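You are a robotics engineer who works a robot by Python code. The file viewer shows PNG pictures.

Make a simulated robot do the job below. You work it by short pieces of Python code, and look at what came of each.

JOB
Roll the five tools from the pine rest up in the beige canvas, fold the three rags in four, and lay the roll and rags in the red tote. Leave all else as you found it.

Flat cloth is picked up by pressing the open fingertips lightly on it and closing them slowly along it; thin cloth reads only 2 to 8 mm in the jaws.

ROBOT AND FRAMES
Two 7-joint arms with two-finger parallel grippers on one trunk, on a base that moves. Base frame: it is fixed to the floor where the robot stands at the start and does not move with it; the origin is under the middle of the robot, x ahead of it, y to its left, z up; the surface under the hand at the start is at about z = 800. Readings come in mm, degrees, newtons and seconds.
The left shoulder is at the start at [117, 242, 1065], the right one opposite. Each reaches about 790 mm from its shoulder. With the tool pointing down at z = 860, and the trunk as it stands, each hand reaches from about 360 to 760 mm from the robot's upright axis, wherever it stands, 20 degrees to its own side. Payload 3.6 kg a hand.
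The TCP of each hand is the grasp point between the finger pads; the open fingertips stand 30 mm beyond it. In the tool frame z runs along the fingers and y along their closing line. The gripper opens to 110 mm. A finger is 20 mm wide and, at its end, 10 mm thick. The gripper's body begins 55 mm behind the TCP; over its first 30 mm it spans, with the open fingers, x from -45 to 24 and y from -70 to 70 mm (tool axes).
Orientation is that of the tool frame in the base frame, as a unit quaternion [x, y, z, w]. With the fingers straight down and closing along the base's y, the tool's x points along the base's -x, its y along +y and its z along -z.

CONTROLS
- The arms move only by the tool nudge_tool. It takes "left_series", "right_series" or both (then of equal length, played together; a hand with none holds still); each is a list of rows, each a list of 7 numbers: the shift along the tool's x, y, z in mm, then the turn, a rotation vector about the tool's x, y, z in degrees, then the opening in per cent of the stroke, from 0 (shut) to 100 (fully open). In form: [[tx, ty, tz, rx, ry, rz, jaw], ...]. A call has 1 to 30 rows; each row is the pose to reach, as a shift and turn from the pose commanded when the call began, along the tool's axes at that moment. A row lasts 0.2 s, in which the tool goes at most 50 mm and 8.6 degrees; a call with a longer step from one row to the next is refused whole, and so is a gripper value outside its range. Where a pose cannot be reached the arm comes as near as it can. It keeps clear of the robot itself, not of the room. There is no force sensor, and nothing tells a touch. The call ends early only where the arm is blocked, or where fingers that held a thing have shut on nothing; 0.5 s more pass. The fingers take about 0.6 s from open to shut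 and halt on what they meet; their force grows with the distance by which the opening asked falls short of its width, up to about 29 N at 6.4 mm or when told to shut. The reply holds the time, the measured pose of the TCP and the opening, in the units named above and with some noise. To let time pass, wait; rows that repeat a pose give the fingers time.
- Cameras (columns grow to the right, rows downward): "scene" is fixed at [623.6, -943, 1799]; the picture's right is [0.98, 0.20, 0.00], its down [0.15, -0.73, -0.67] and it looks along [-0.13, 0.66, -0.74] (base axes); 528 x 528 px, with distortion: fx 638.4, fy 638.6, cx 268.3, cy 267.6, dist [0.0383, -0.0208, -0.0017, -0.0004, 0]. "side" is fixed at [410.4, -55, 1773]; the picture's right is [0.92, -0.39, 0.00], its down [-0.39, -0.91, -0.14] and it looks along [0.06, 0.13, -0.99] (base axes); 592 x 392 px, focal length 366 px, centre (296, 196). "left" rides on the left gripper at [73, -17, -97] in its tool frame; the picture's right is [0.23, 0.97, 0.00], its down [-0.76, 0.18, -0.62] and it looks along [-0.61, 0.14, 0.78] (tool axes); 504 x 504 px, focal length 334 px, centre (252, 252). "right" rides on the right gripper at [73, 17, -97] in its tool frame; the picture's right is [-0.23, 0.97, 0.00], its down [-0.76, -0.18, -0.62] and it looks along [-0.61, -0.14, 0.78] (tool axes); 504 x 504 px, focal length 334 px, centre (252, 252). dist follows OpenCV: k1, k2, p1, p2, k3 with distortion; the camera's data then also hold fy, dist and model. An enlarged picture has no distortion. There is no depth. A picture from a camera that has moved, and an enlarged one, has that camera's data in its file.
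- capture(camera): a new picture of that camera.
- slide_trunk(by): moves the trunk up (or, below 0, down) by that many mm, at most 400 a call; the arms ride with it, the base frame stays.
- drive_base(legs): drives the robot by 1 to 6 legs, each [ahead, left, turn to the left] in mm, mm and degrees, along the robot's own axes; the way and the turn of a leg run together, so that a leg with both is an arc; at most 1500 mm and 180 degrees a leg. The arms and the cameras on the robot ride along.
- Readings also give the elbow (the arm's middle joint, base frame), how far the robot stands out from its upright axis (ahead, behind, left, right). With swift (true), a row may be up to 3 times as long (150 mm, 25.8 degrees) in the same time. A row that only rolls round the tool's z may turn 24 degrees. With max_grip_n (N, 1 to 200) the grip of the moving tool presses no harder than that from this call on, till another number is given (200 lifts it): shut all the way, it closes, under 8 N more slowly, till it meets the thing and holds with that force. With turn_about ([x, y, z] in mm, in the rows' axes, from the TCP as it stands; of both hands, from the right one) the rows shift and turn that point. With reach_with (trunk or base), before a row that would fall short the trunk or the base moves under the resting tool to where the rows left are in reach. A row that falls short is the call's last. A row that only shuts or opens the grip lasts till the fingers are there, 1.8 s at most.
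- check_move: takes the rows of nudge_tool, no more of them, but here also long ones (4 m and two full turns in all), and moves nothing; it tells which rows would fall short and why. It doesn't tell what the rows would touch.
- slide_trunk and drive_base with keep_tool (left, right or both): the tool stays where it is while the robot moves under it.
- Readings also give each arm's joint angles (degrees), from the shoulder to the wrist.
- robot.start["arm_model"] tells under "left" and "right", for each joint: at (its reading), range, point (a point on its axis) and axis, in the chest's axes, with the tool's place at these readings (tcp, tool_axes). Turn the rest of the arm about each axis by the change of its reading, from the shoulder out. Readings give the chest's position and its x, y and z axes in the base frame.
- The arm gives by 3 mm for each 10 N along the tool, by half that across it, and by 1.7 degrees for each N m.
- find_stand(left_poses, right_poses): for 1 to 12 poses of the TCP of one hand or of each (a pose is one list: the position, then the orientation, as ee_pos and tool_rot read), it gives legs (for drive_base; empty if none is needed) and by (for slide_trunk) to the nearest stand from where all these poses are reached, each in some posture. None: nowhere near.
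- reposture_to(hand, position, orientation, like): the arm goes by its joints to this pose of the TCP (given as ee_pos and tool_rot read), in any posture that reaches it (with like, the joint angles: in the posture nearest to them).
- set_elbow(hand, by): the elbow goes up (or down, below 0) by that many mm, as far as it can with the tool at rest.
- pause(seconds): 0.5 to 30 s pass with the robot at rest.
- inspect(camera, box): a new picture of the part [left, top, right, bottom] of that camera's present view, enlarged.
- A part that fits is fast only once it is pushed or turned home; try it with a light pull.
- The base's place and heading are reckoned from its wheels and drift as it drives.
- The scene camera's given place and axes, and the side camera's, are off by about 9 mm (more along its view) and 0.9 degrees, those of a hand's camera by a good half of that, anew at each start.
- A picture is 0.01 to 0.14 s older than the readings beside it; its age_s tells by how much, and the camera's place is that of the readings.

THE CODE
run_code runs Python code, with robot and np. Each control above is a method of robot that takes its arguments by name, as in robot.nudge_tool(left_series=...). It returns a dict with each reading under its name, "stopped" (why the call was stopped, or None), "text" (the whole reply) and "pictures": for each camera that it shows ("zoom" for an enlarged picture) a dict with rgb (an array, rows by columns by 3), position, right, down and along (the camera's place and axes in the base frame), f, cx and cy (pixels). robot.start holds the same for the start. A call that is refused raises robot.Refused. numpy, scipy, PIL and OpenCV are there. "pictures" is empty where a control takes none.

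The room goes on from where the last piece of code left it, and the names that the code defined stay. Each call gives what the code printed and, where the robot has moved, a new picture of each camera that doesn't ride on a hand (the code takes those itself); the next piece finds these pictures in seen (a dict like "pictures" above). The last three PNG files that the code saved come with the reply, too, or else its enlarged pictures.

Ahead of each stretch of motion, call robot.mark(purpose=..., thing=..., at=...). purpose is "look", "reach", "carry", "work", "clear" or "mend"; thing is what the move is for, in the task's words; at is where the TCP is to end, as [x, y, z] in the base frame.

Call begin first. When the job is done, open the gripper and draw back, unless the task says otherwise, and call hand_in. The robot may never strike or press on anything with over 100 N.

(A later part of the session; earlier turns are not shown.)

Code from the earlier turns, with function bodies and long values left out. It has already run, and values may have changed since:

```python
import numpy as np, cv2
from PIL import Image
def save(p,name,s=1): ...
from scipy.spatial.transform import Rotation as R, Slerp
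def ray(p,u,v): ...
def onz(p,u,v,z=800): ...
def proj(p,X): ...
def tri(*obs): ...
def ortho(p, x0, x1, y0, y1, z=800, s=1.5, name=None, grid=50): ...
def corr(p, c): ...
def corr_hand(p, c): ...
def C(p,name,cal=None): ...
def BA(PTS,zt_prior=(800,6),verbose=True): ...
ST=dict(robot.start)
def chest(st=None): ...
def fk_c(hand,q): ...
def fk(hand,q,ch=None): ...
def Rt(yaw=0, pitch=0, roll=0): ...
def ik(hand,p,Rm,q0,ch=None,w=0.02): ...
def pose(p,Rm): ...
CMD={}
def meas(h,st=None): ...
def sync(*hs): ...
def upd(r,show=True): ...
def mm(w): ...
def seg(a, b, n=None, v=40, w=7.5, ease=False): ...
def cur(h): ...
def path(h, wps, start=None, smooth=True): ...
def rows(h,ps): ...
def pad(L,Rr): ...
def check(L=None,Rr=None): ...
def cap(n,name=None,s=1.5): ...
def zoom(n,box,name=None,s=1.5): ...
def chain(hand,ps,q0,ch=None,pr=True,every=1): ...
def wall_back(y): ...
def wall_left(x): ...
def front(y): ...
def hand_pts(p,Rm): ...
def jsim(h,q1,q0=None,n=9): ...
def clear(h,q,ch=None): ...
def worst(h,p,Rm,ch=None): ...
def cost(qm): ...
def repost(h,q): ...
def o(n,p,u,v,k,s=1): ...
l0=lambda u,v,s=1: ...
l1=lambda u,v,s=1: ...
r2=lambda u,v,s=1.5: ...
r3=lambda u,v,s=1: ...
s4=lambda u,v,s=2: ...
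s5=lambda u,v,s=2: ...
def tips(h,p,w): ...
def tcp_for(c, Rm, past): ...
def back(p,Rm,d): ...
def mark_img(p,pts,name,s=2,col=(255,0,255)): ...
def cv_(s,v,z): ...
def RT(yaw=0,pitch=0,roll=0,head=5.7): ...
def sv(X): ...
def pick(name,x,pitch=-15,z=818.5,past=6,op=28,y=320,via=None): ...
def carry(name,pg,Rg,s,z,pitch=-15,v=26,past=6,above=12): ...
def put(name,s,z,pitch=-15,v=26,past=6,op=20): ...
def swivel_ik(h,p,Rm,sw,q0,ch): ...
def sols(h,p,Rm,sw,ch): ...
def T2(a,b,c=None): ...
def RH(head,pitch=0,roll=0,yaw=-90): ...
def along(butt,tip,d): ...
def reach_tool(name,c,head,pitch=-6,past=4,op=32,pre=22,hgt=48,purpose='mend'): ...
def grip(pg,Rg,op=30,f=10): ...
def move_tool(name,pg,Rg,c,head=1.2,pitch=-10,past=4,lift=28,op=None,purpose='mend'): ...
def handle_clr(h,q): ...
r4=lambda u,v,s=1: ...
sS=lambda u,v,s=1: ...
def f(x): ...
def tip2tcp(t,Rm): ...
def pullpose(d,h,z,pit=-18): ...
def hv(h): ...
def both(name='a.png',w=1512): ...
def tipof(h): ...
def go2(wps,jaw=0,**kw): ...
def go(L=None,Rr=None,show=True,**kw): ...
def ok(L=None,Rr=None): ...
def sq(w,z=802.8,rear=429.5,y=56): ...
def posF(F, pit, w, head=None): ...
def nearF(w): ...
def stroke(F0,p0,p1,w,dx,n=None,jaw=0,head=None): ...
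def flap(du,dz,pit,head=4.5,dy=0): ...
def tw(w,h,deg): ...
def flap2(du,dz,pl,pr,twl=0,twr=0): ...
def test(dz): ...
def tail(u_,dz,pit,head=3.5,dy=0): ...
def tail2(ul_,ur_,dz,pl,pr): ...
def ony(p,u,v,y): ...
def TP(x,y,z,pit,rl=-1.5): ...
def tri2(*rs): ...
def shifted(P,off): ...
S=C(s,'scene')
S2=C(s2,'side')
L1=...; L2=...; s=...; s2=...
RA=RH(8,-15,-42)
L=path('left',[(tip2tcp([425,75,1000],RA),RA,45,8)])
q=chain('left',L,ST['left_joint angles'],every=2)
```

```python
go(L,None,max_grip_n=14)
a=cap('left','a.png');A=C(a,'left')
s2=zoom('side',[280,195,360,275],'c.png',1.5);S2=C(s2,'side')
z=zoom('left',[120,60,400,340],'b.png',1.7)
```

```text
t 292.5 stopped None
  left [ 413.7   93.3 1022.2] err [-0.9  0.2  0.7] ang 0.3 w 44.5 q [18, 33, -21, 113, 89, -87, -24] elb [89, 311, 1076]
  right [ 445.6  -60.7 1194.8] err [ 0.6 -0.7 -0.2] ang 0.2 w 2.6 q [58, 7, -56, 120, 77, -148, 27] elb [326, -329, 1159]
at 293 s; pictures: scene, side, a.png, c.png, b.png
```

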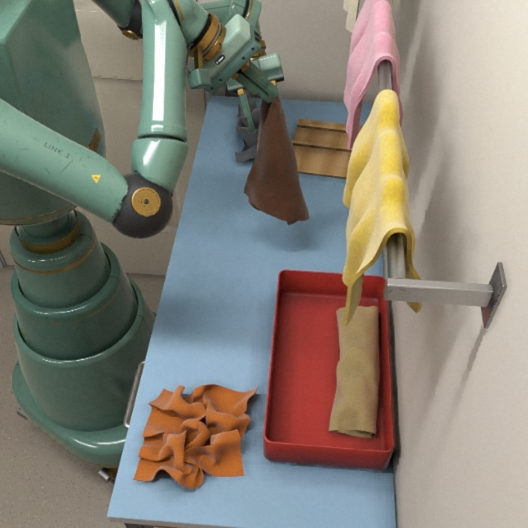

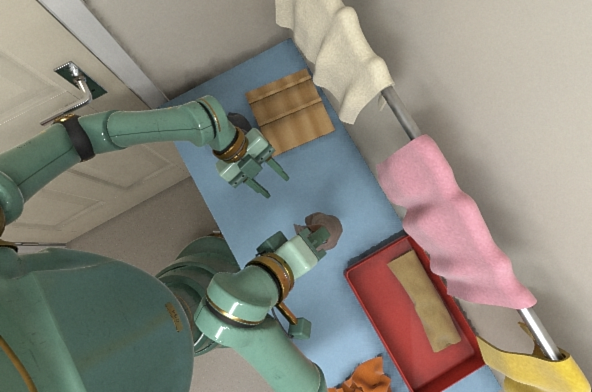

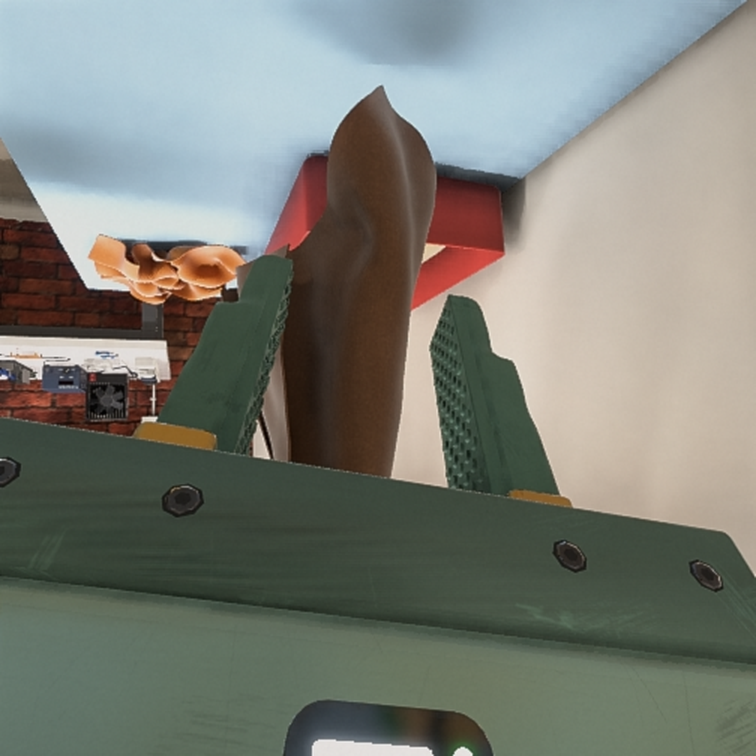

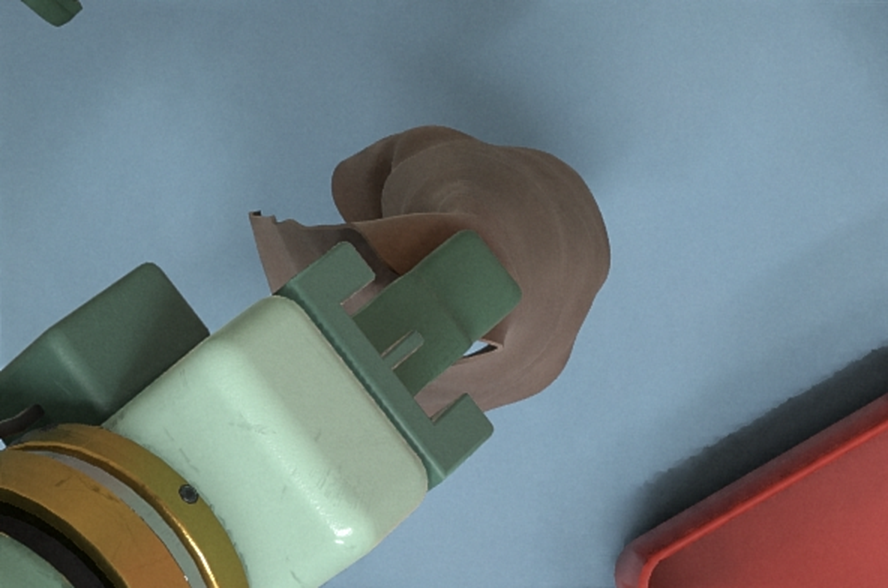

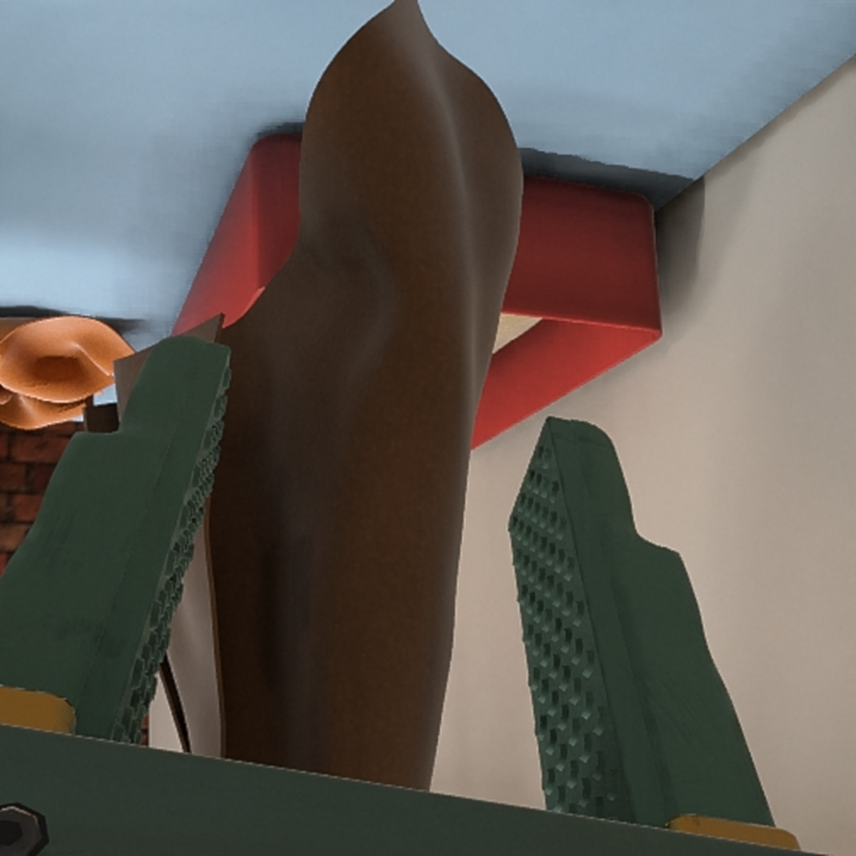

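```python
Z=C(z,'left') if False else None
print('T',tri2((A,290/1.5,245/1.5),(S2,252/1.5,213/1.5)))
print('T2',tri2((A,238/1.5,266/1.5),(S2,272/1.5,290/1.5)))
s=zoom('scene',[210,80,350,250],'b.png',1.8);S=C(s,'scene')
print('P',tri2((A,223/1.5,289/1.5),(S,270/1.8,620/1.8)))
print('D',tri2((A,381/1.5,86/1.5),(S,520/1.8,810/1.8)))
print(tipof('right'))
```

```text
T (array([426.1, -11. , 949.1]), [1.1, 1.1])
T2 (array([415.4, -37.1, 952.5]), [6.2, 6.2])
P (array([404.7, -61.3, 957.9]), [1.9, 1.9])
D (array([485.9, -22.1, 841.7]), [0.3, 0.3])
[ 465.5  -54.5 1173.8]
at 293 s; pictures: b.png
```

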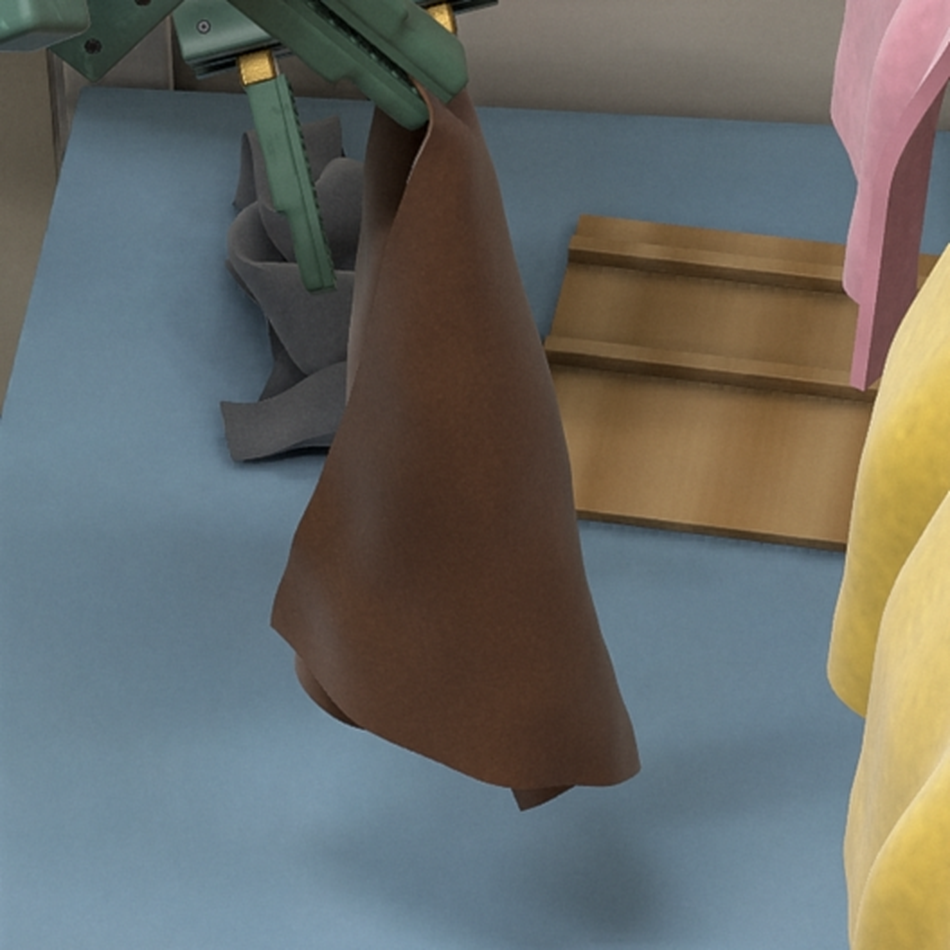

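```python
RA=RH(-6,0,-74); za=RA.apply([0,0,1]); print(za)
tT=np.array([422.5,-29,957.]); pT=tip2tcp(tT,RA)
L=path('left',[(pT-50*za,RA,26,6)])
L2=path('left',[(pT,RA,26,4)],start=L[-1])
ok(L+L2,None); q=chain('left',L+L2,ST['left_joint angles'],every=2); print([round(handle_clr('left',x)) for x in q])
go(L,None,max_grip_n=14)
a=cap('left','a.png');A=C(a,'left')
s2=zoom('side',[270,175,360,265],'c.png',1.5);S2=C(s2,'side')
```

```text
[-0.1 -1.  -0.3]
check: every row is in reach
[417, 86, 1014] e0.0 [19, 32, -20, 107, 97, -88, -32] elb [96, 304, 1073] wr [364, 217, 1141]
[423, 70, 1000] e0.0 [22, 27, -20, 93, 112, -92, -45] elb [114, 284, 1068] wr [397, 230, 1101]
[428, 55, 986] e0.0 [27, 22, -21, 76, 127, -102, -54] elb [144, 260, 1069] wr [432, 232, 1055]
[429, 36, 976] e0.0 [30, 17, -23, 66, 133, -107, -59] elb [163, 238, 1070] wr [448, 217, 1028]
[427, 12, 969] e0.0 [29, 15, -23, 67, 130, -105, -60] elb [162, 225, 1065] wr [446, 193, 1021]
[426, 0, 965] e0.0 [28, 14, -24, 67, 128, -104, -60] elb [161, 218, 1062] wr [445, 181, 1018]
[58, 66, 76, 88, 103, 122, 127, 132, 138, 144]
t 294.2 stopped None
  left [429.6  47.8 979.6] err [-0.9  0.3  0.5] ang 0.3 w 25.6 q [31, 20, -25, 66, 136, -106, -59] elb [163, 252, 1076]
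  right [ 445.9  -60.7 1194.8] err [ 0.9 -0.7 -0.2] ang 0.2 w 2.6 q [58, 7, -56, 120, 77, -148, 27] elb [326, -329, 1159]
at 294 s; pictures: scene, side, a.png, c.png
```

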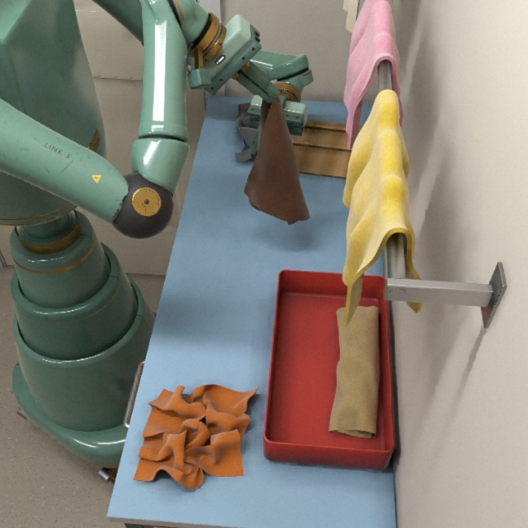

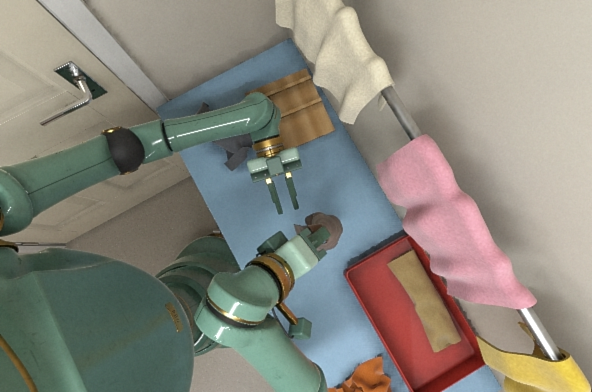

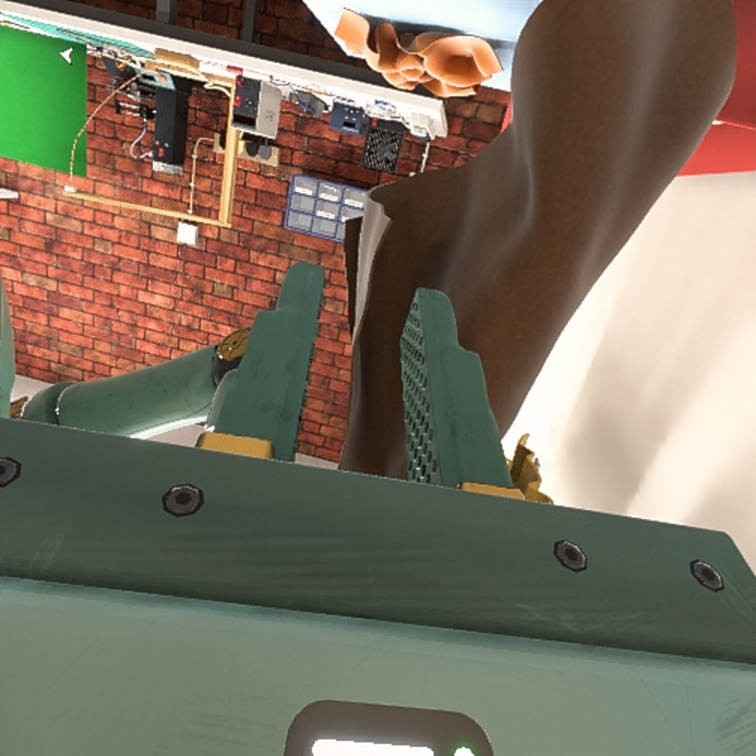

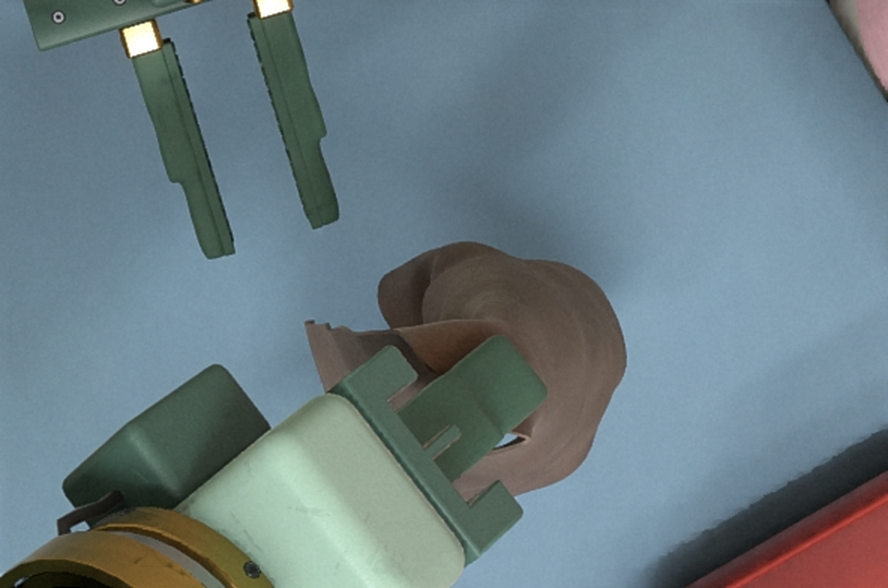

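```python
Tn,e=tri2((A,391/1.5,219/1.5),(S2,307/1.5,322/1.5)); print(Tn,e)
tT=np.array([Tn[0]-3,Tn[1]-20,Tn[2]+7]); pT=tip2tcp(tT,RA); print(tT)
assert np.linalg.norm(tT-[422.5,-29,957])<12
L=path('left',[(pT,RA,26,4),(None,None,0,3),(None,None,0,1)],smooth=False)
go(L,None,max_grip_n=14)
a=cap('left','a.png');A=C(a,'left')
s2=zoom('side',[270,175,360,265],'c.png',1.5);S2=C(s2,'side')
```

```text
[425.8 -12.  947.8] [0.6, 0.6]
[422.8 -32.  954.8]
t 297.8 stopped None
  left [425.2  -3.1 963.3] err [-0.6  0.2  0.2] ang 0.1 w 1.9 q [29, 15, -26, 67, 129, -101, -62] elb [162, 223, 1064]
  right [ 445.7  -60.7 1194.8] err [ 0.7 -0.7 -0.2] ang 0.2 w 2.6 q [58, 7, -56, 120, 77, -148, 27] elb [326, -329, 1159]
at 298 s; pictures: scene, side, a.png, c.png
```

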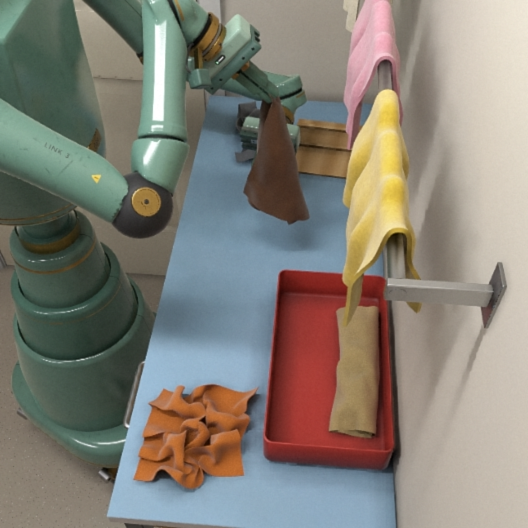

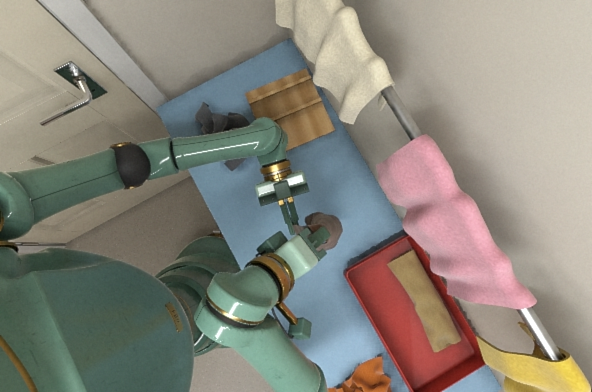

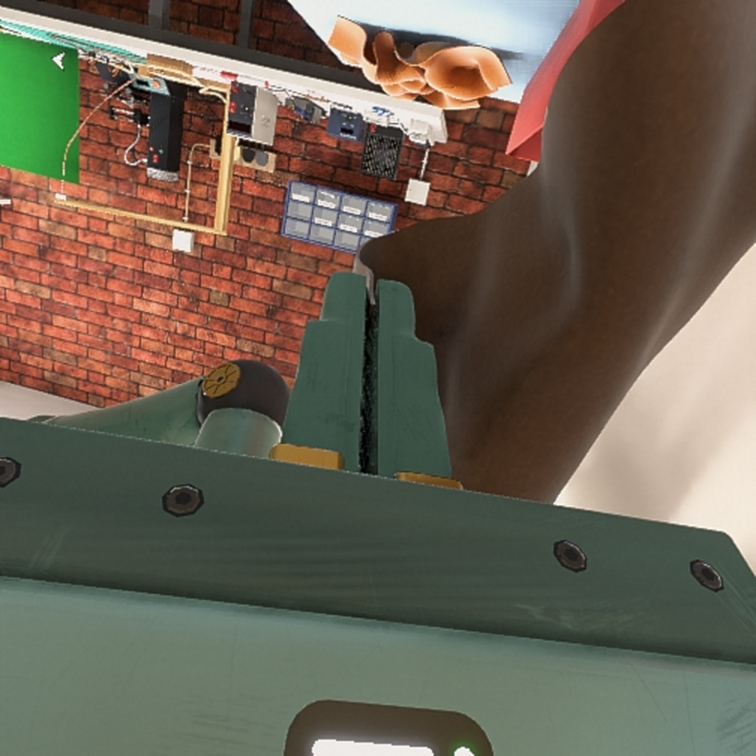

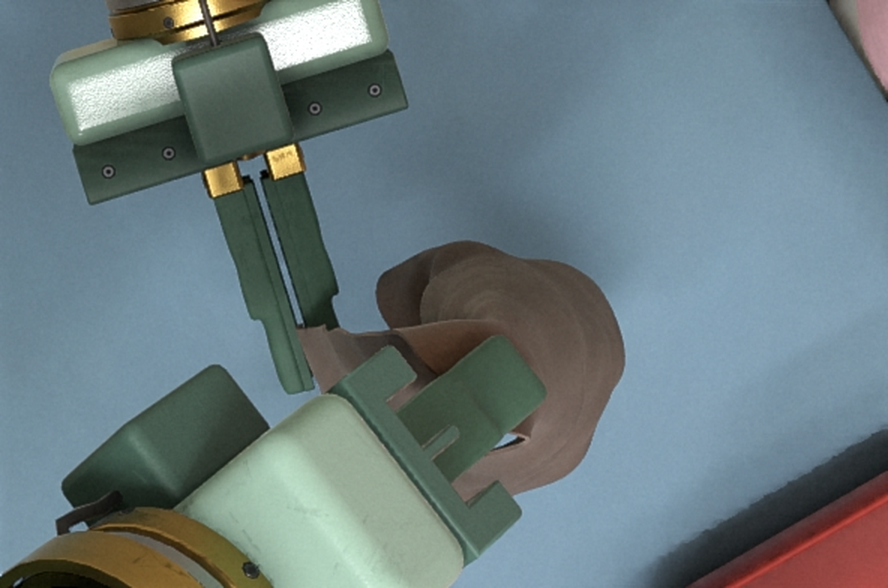

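```python
from scipy.spatial.transform import Slerp
OFF=np.array([9.,3,3])
def duo_now():
    l=tipof('left'); r=tipof('right')-OFF
    return dict(m=(l+r)/2,v=l-r,L=CMD['left'][1],R=CMD['right'][1])
def lv(head): return np.array([-np.sin(np.radians(head)),np.cos(np.radians(head)),0])
def D(m,w,pit=-35,head=6,rl=-4,rr=4,pr=None,hl=0,hr=0):
    return dict(m=np.array(m,float),v=w*lv(head),L=RH(head+hl,pit,rl),R=RH(head+hr,pit if pr is None else pr,rr,90))
def duo_path(wps,start=None,jaw=0):
    a=start or duo_now(); Ls=[];Rs=[]; P=[(a['m'],a['v'],a['L'],a['R'],None)]
    for wp in wps:
        b,n=wp[0],wp[1]; j=wp[2] if len(wp)>2 else jaw
        sl=Slerp([0,1],R.concatenate([a['L'],b['L']])); sr=Slerp([0,1],R.concatenate([a['R'],b['R']]))
        la,lb=np.linalg.norm(a['v']),np.linalg.norm(b['v'])
        for i in range(1,n+1):
            s_=i/n; v=a['v']*(1-s_)+b['v']*s_; v=v/np.linalg.norm(v)*(la*(1-s_)+lb*s_)
            P.append((a['m']*(1-s_)+b['m']*s_,v,sl(s_),sr(s_),j))
        a=b
    M=np.array([p[0] for p in P]); Q=M.copy()
    if len(M)>2: Q[1:-1]=.2*M[:-2]+.6*M[1:-1]+.2*M[2:]
    for m,(m0,v,RL_,RR_,j) in list(zip(Q,P))[1:]:
        Ls.append((tip2tcp(m+v/2,RL_),RL_,mm(j))); Rs.append((tip2tcp(m-v/2+OFF,RR_),RR_,mm(j)))
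    return Ls,Rs
def vet(L,Rr,every=3,pr=True):
    if L:
        q=chain('left',L,ST['left_joint angles'],every=every,pr=pr); print('handle',round(min(handle_clr('left',x) for x in q)),'max|q6|',round(max(abs(x[5]) for x in q)),'max q4',round(max(x[3] for x in q)))
    if Rr:
        q=chain('right',Rr,ST['right_joint angles'],every=every,pr=pr); print('right max|q6|',round(max(abs(x[5]) for x in q)),'max q4',round(max(x[3] for x in q)))
    ok(L,Rr)
print(np.linalg.norm(duo_now()['v']))
L,Rr=duo_path([(D([415,15,1085],210,-35),12)])
vet(L,Rr)
```

```text
220.10482151845875
[421, 10, 970] e0.0 [26, 18, -26, 77, 123, -96, -58] elb [145, 240, 1061] wr [429, 186, 1040]
[408, 53, 997] e0.0 [20, 28, -24, 101, 103, -90, -43] elb [108, 287, 1067] wr [380, 200, 1115]
[397, 93, 1040] e0.0 [20, 36, -24, 119, 88, -95, -24] elb [97, 324, 1088] wr [334, 192, 1189]
[390, 114, 1086] e0.0 [27, 39, -30, 133, 78, -112, -1] elb [119, 338, 1109] wr [296, 155, 1246]
[387, 119, 1110] e0.0 [34, 38, -38, 138, 77, -131, 16] elb [146, 330, 1117] wr [277, 119, 1265]
handle 47 max|q6| 131 max q4 138
[444, -64, 1195] e0.0 [58, 7, -56, 120, 80, -150, 30] elb [327, -330, 1159] wr [316, -97, 1331]
[440, -82, 1187] e0.0 [57, 10, -55, 122, 86, -154, 36] elb [326, -345, 1158] wr [317, -112, 1329]
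[433, -99, 1161] e0.0 [53, 13, -55, 124, 85, -152, 37] elb [315, -362, 1142] wr [316, -125, 1308]
[424, -99, 1129] e0.0 [49, 13, -57, 124, 80, -149, 37] elb [301, -366, 1125] wr [313, -123, 1281]
[418, -90, 1113] e0.0 [48, 12, -59, 122, 78, -148, 38] elb [295, -359, 1117] wr [311, -112, 1268]
right max|q6| 154 max q4 124
check: every row is in reach
at 298 s; pictures: scene, side
```

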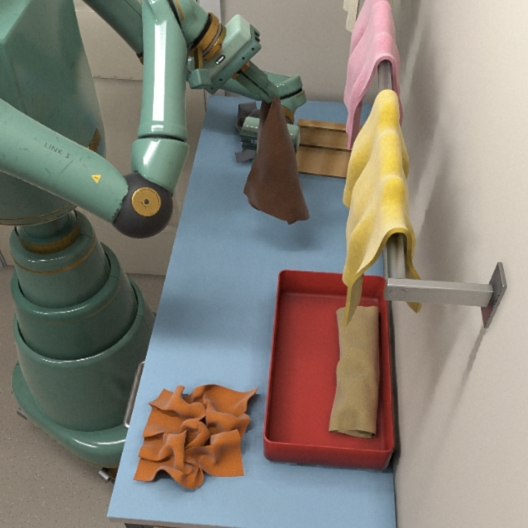

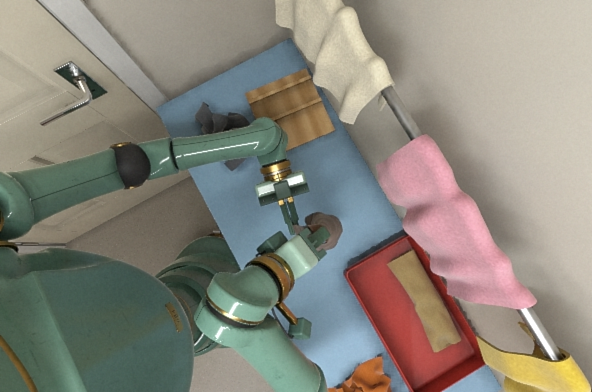

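```python
robot.mark(purpose='work',thing='brown rag',at=[395,110,1095])
L,Rr=duo_path([(D([420,5,1072],212,-42),13)])
vet(L,Rr,pr=False)
go(L,Rr,max_grip_n=14)
a,b=both()
s=zoom('scene',[170,80,370,300],'b.png',1.8)
s2=zoom('side',[230,140,380,290],'c.png',1.5)
```

```text
handle 49 max|q6| 126 max q4 139
right max|q6| 150 max q4 127
check: every row is in reach
t 300.9 stopped None
  left [ 388.8  110.3 1095.1] err [0.  0.4 0.9] ang 0.3 w 1.9 q [24, 32, -35, 139, 57, -125, 4] elb [116, 301, 1079]
  right [ 420.7 -101.9 1096.5] err [ 0.4 -0.8 -0.7] ang 0.2 w 2.6 q [50, 19, -68, 125, 63, -134, 35] elb [299, -394, 1129]
at 302 s; pictures: scene, side, a.png, b.png, c.png
```

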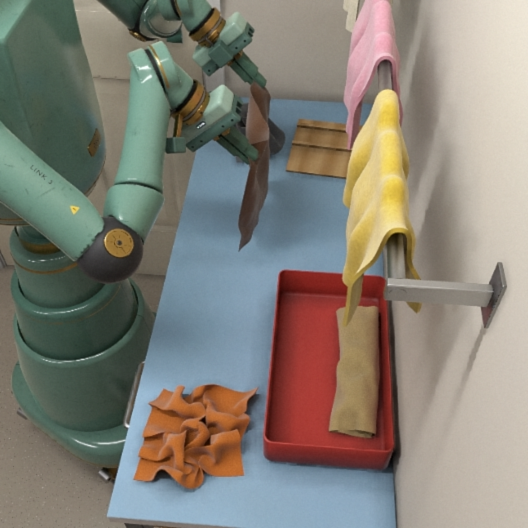

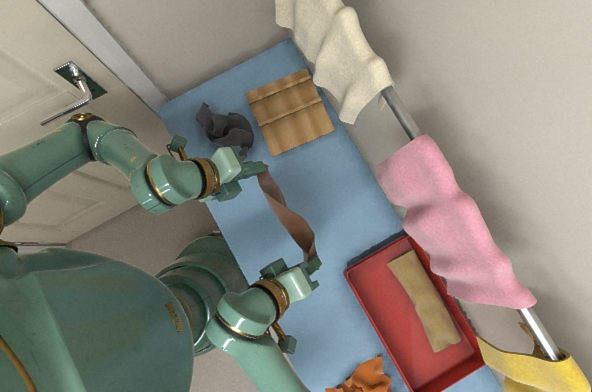

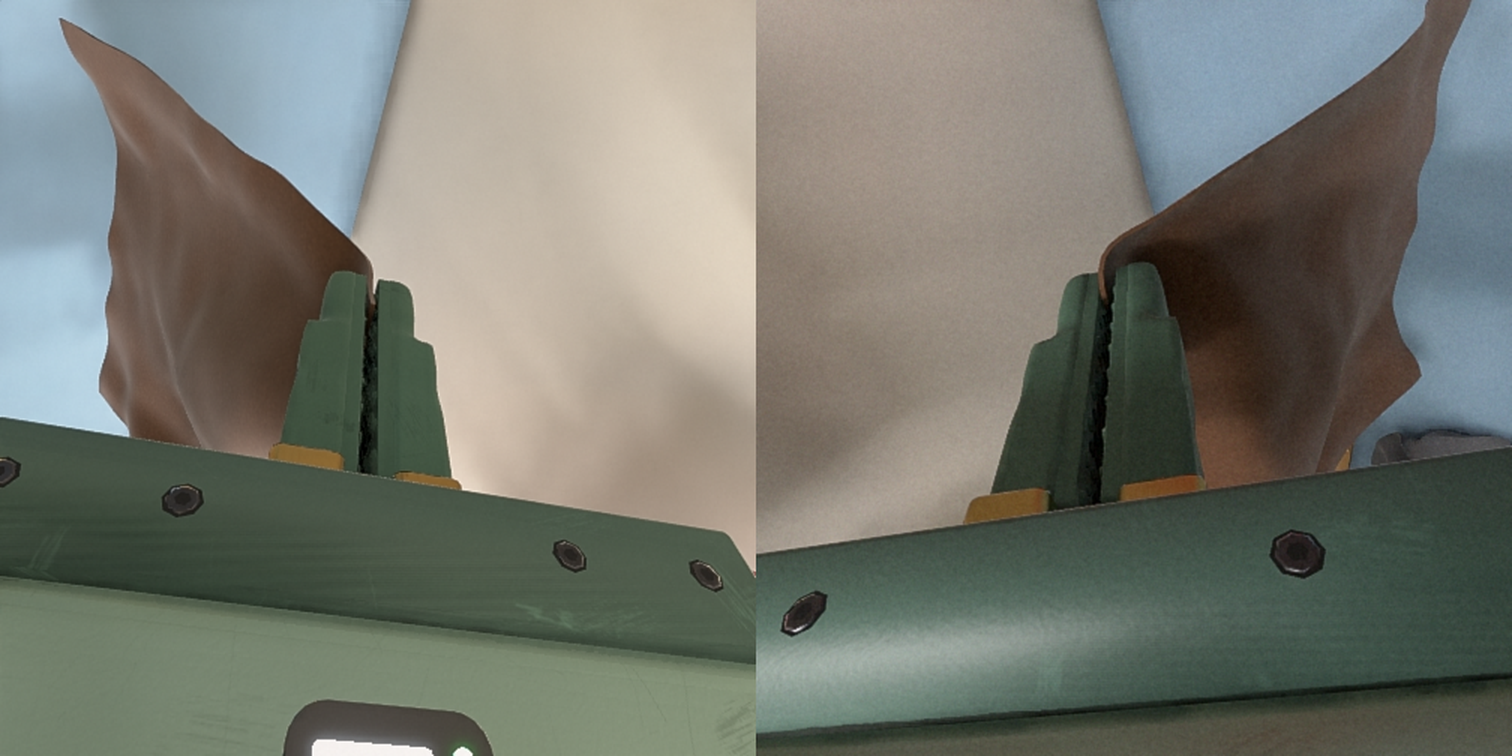

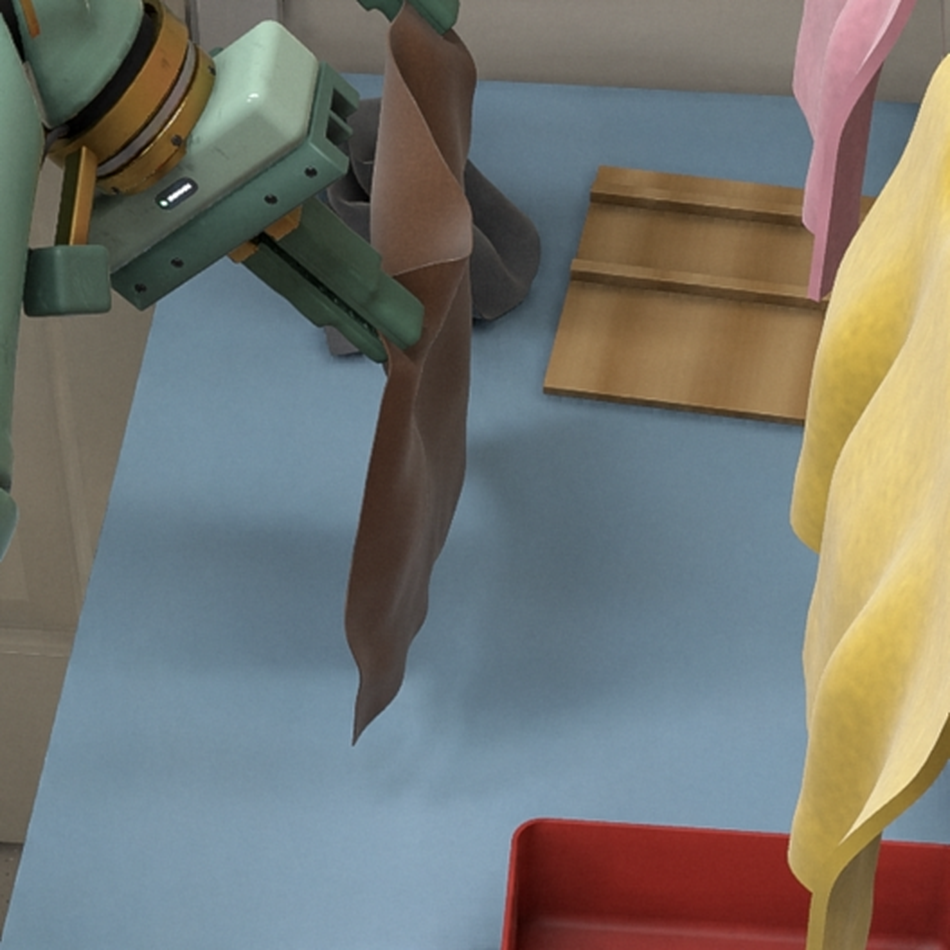

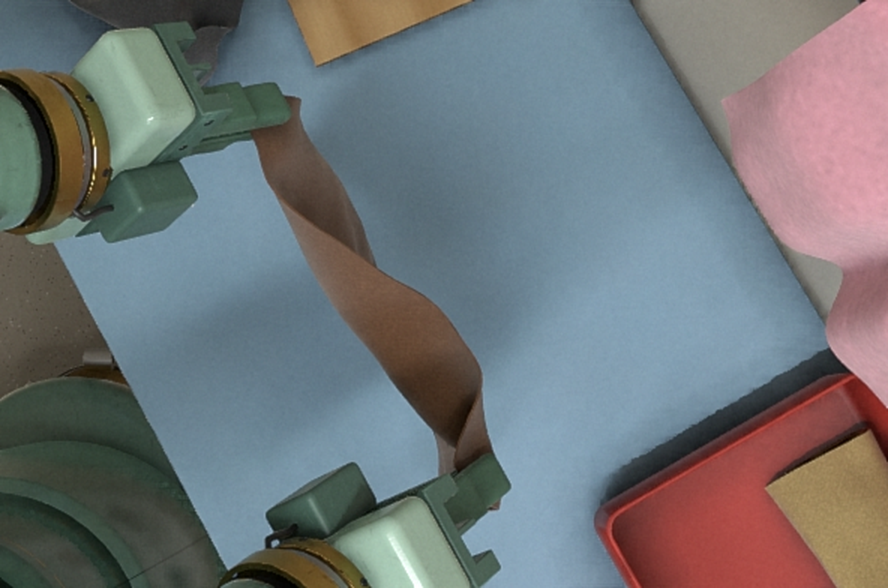

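```python
a,b=both();A=C(a,'left');B=shifted(C(b,'right'),-OFF)
s=zoom('scene',[170,80,370,300],'b.png',1.8);S=C(s,'scene')
BL=tri2((A,62/1.5,20/1.5),(B,665/1.5,375/1.5));BR=tri2((A,100/1.5,395/1.5),(S,354/1.8,745/1.8))
print(BL,BR,np.linalg.norm(BL[0]-BR[0]))
print(tipof('left'),tipof('right')-OFF)
```

```text
(array([394.4, 118.9, 844.5]), [2.0, 2.0]) (array([ 413.5, -125.6,  854.3]), [2.5, 2.5]) 245.40865501552122
[ 408.9  110.4 1072. ] [ 431.1 -100.4 1072. ]
at 302 s; pictures: a.png, b.png
```

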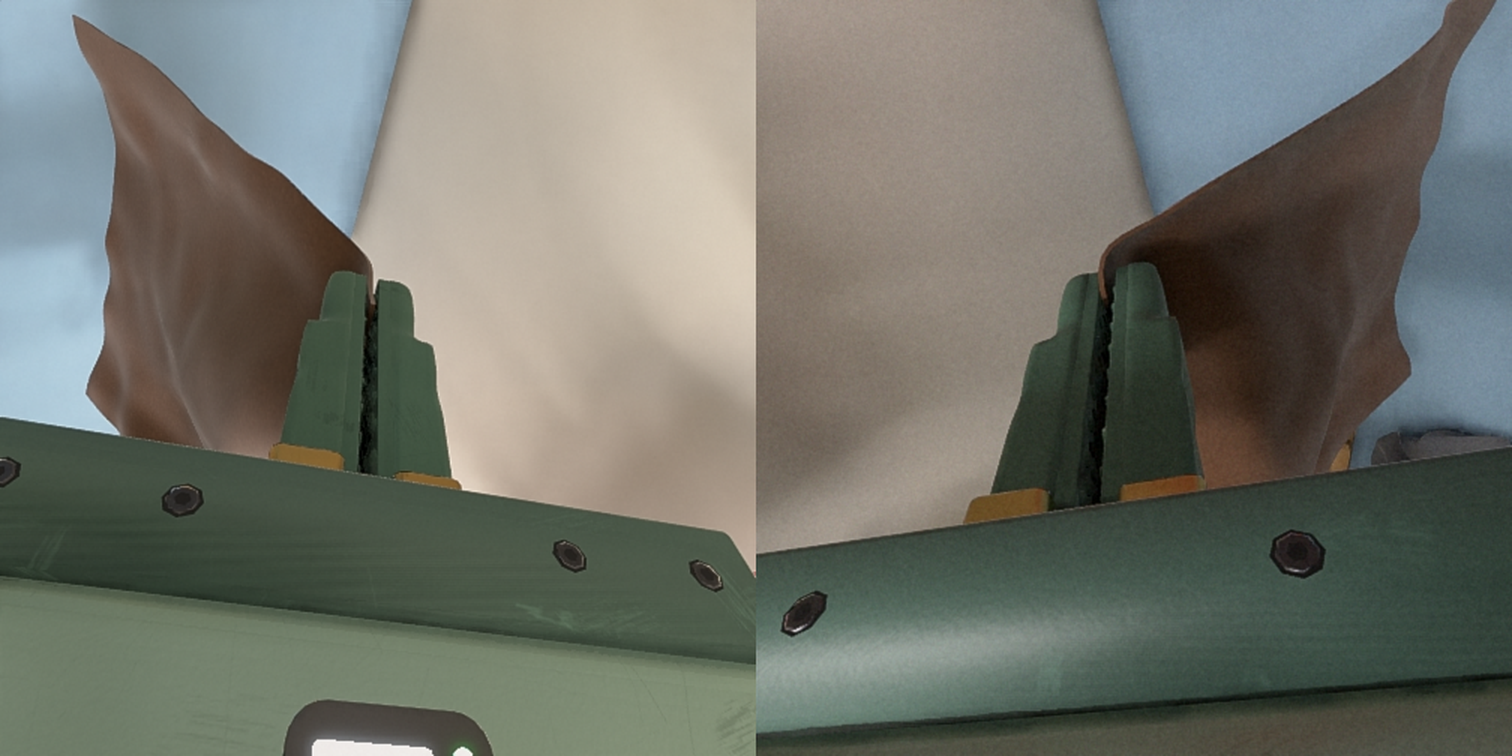

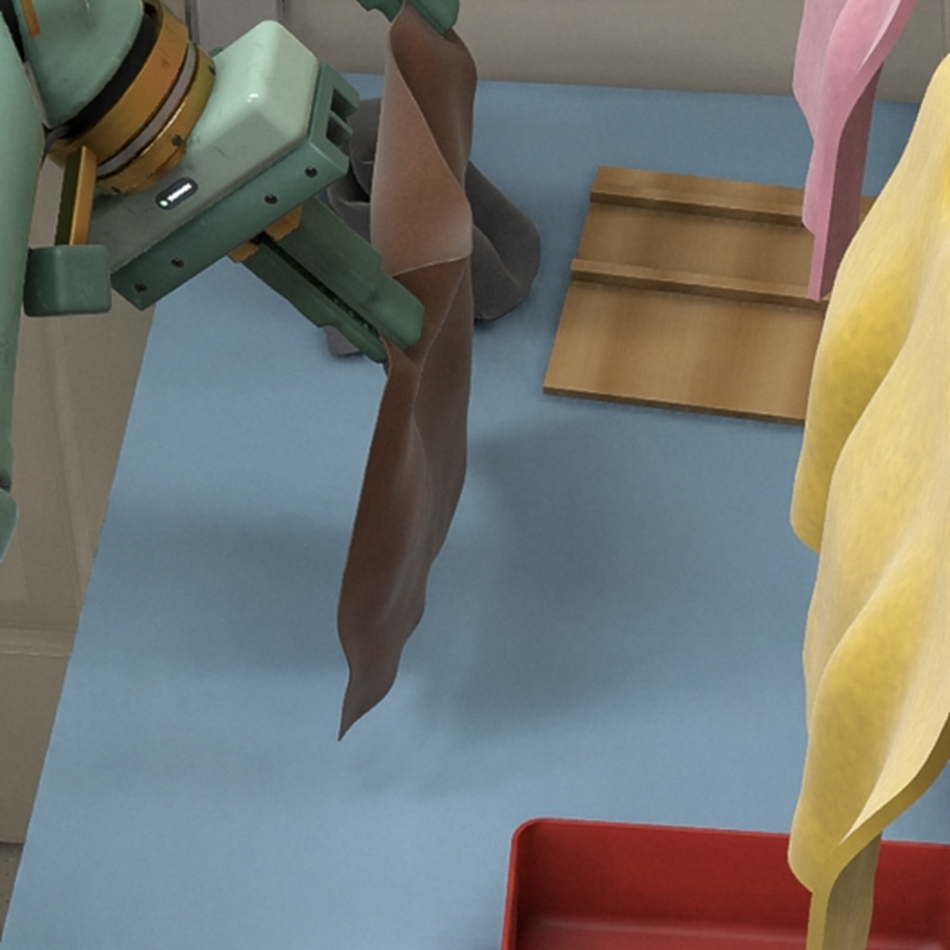

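```python
def M(u_,z,x0=420,y0=5): return np.array([x0,y0,0])+(u_-x0)*hv(6)+[0,0,z]
robot.mark(purpose='work',thing='brown rag',at=[515,125,920])
L,Rr=duo_path([(D(M(378,1048),220,-40),3),(D(M(384,1025),220,-38),2),(D(M(420,988),220,-35),3),(D(M(480,940),220,-32),4),(D(M(545,895),220,-32),4)])
vet(L,Rr,pr=False)
go(L,Rr,max_grip_n=14)
a,b=both()
s=zoom('scene',[190,130,360,300],'b.png',1.5)
s2=zoom('side',[220,130,380,290]);S2=C(s2,'side')
_=ortho(S2,320,600,-160,180,z=802,s=2.8,grid=20,name='c.png')
```

```text
handle 47 max|q6| 124 max q4 142
right max|q6| 138 max q4 129
check: every row is in reach
t 305.9 stopped None
  left [516.  128.1 920.7] err [-0.8  0.5  0.3] ang 0.2 w 1.9 q [33, 25, -44, 88, 42, -80, -25] elb [162, 270, 1084]
  right [549.1 -92.1 923.5] err [-0.1 -0.3  0.1] ang 0.3 w 2.2 q [52, 14, -75, 76, 45, -77, -1] elb [307, -362, 1132]
at 306 s; pictures: scene, side, a.png, b.png, c.png
```

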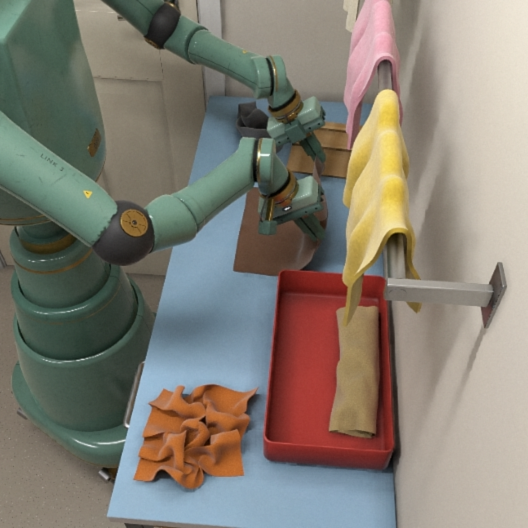

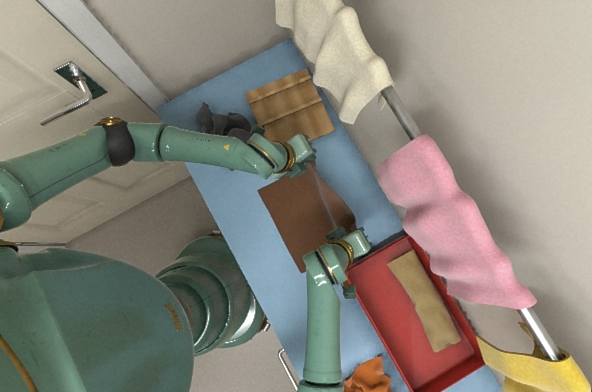

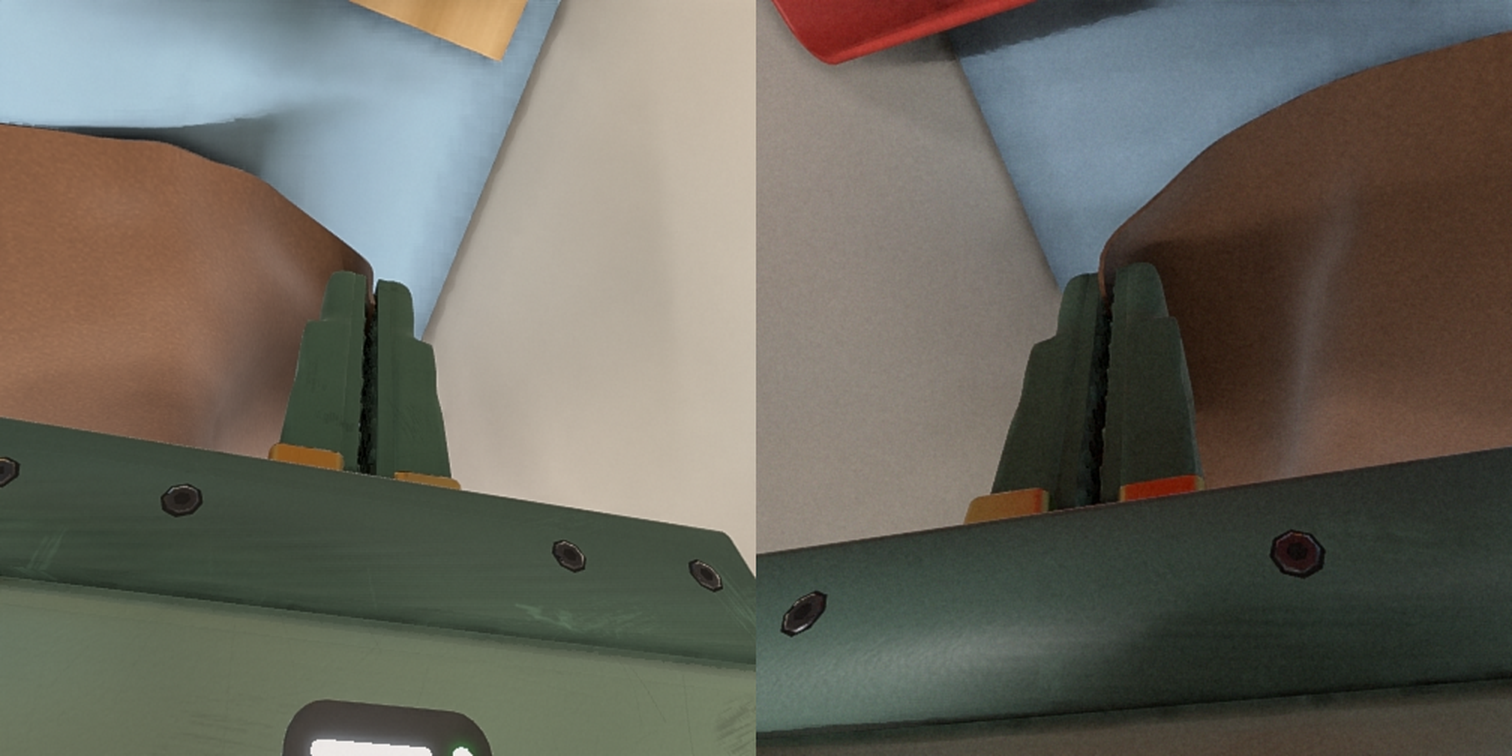

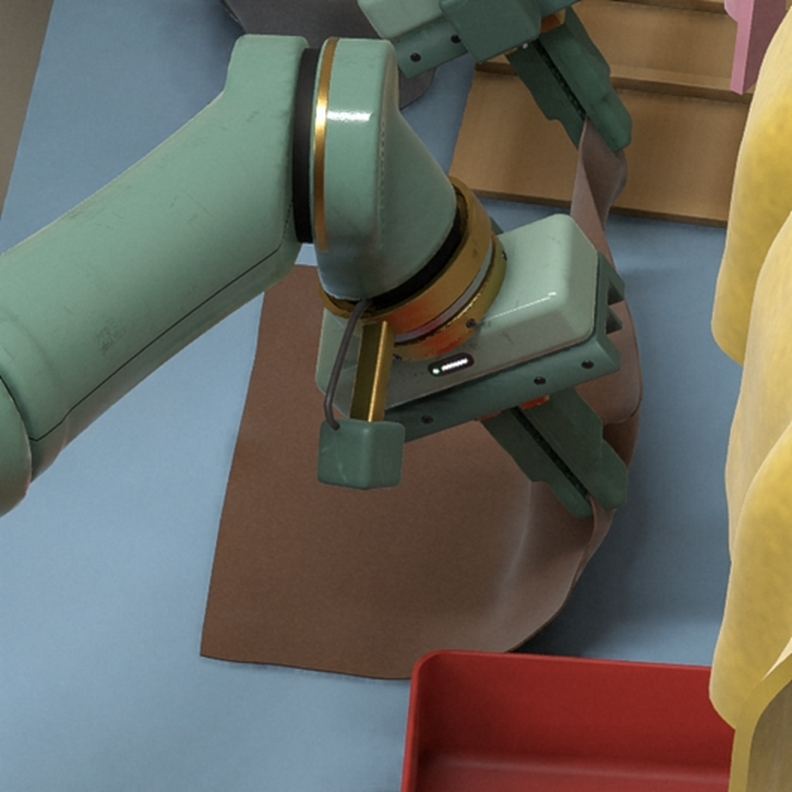

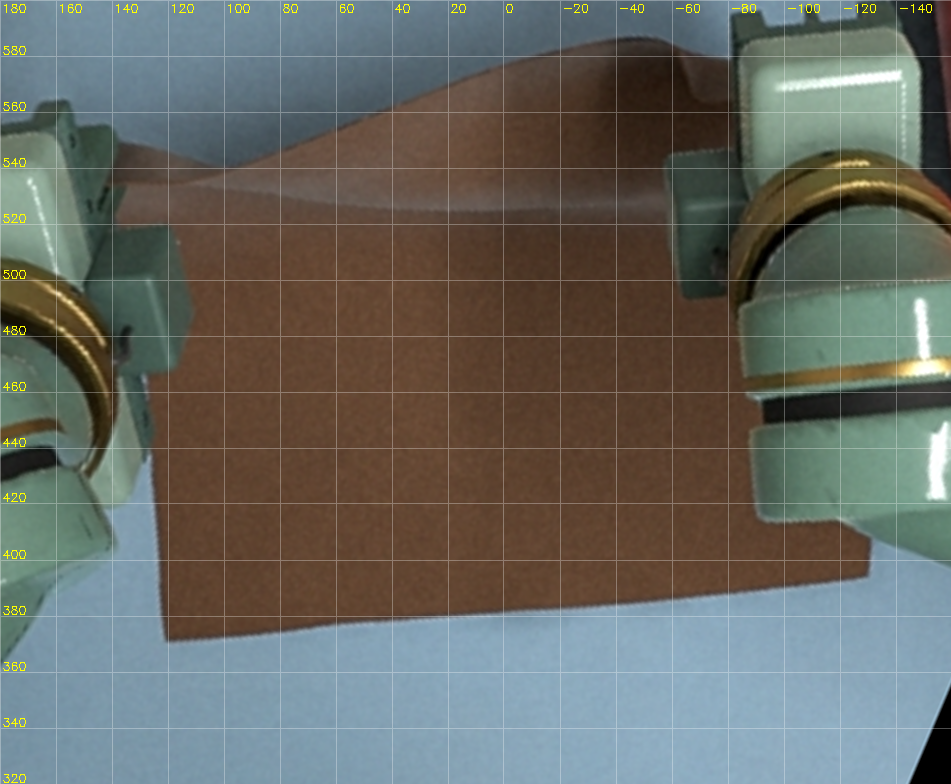

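```python
def Mf(m0,du,z,head=5.5): return np.array([m0[0],m0[1],z])+du*hv(head)
m0=(402,-2)
L,Rr=duo_path([(D(Mf(m0,100,897),229,-36,5.5),2),(D(Mf(m0,52,878),231,-42,5.5),3),(D(Mf(m0,17,845),231,-45,5.5),3),(D(Mf(m0,2,818),231,-45,5.5),2)])
vet(L,Rr,pr=False)
robot.mark(purpose='work',thing='brown rag',at=list(L[-1][0]))
go(L,Rr,max_grip_n=14)
a,b=both()
s=zoom('scene',[190,160,330,300],'b.png',1.5)
s2=zoom('side',[220,130,380,290]);S2=C(s2,'side')
_=ortho(S2,320,600,-160,180,z=806,s=2.8,grid=20,name='c.png')
```

```text
handle 54 max|q6| 79 max q4 107
right max|q6| 86 max q4 97
check: every row is in reach
t 308.5 stopped None
  left [370.2 113.1 839.4] err [-1.5  0.5  0.2] ang 0.3 w 1.9 q [4, 32, -48, 103, -1, -60, -6] elb [24, 290, 1052]
  right [ 403.7 -118.1  842.5] err [ 0.6 -0.8  0.3] ang 0.3 w 2.2 q [33, 21, -86, 93, 9, -82, 27] elb [223, -412, 1067]
at 308 s; pictures: scene, side, a.png, b.png, c.png
```

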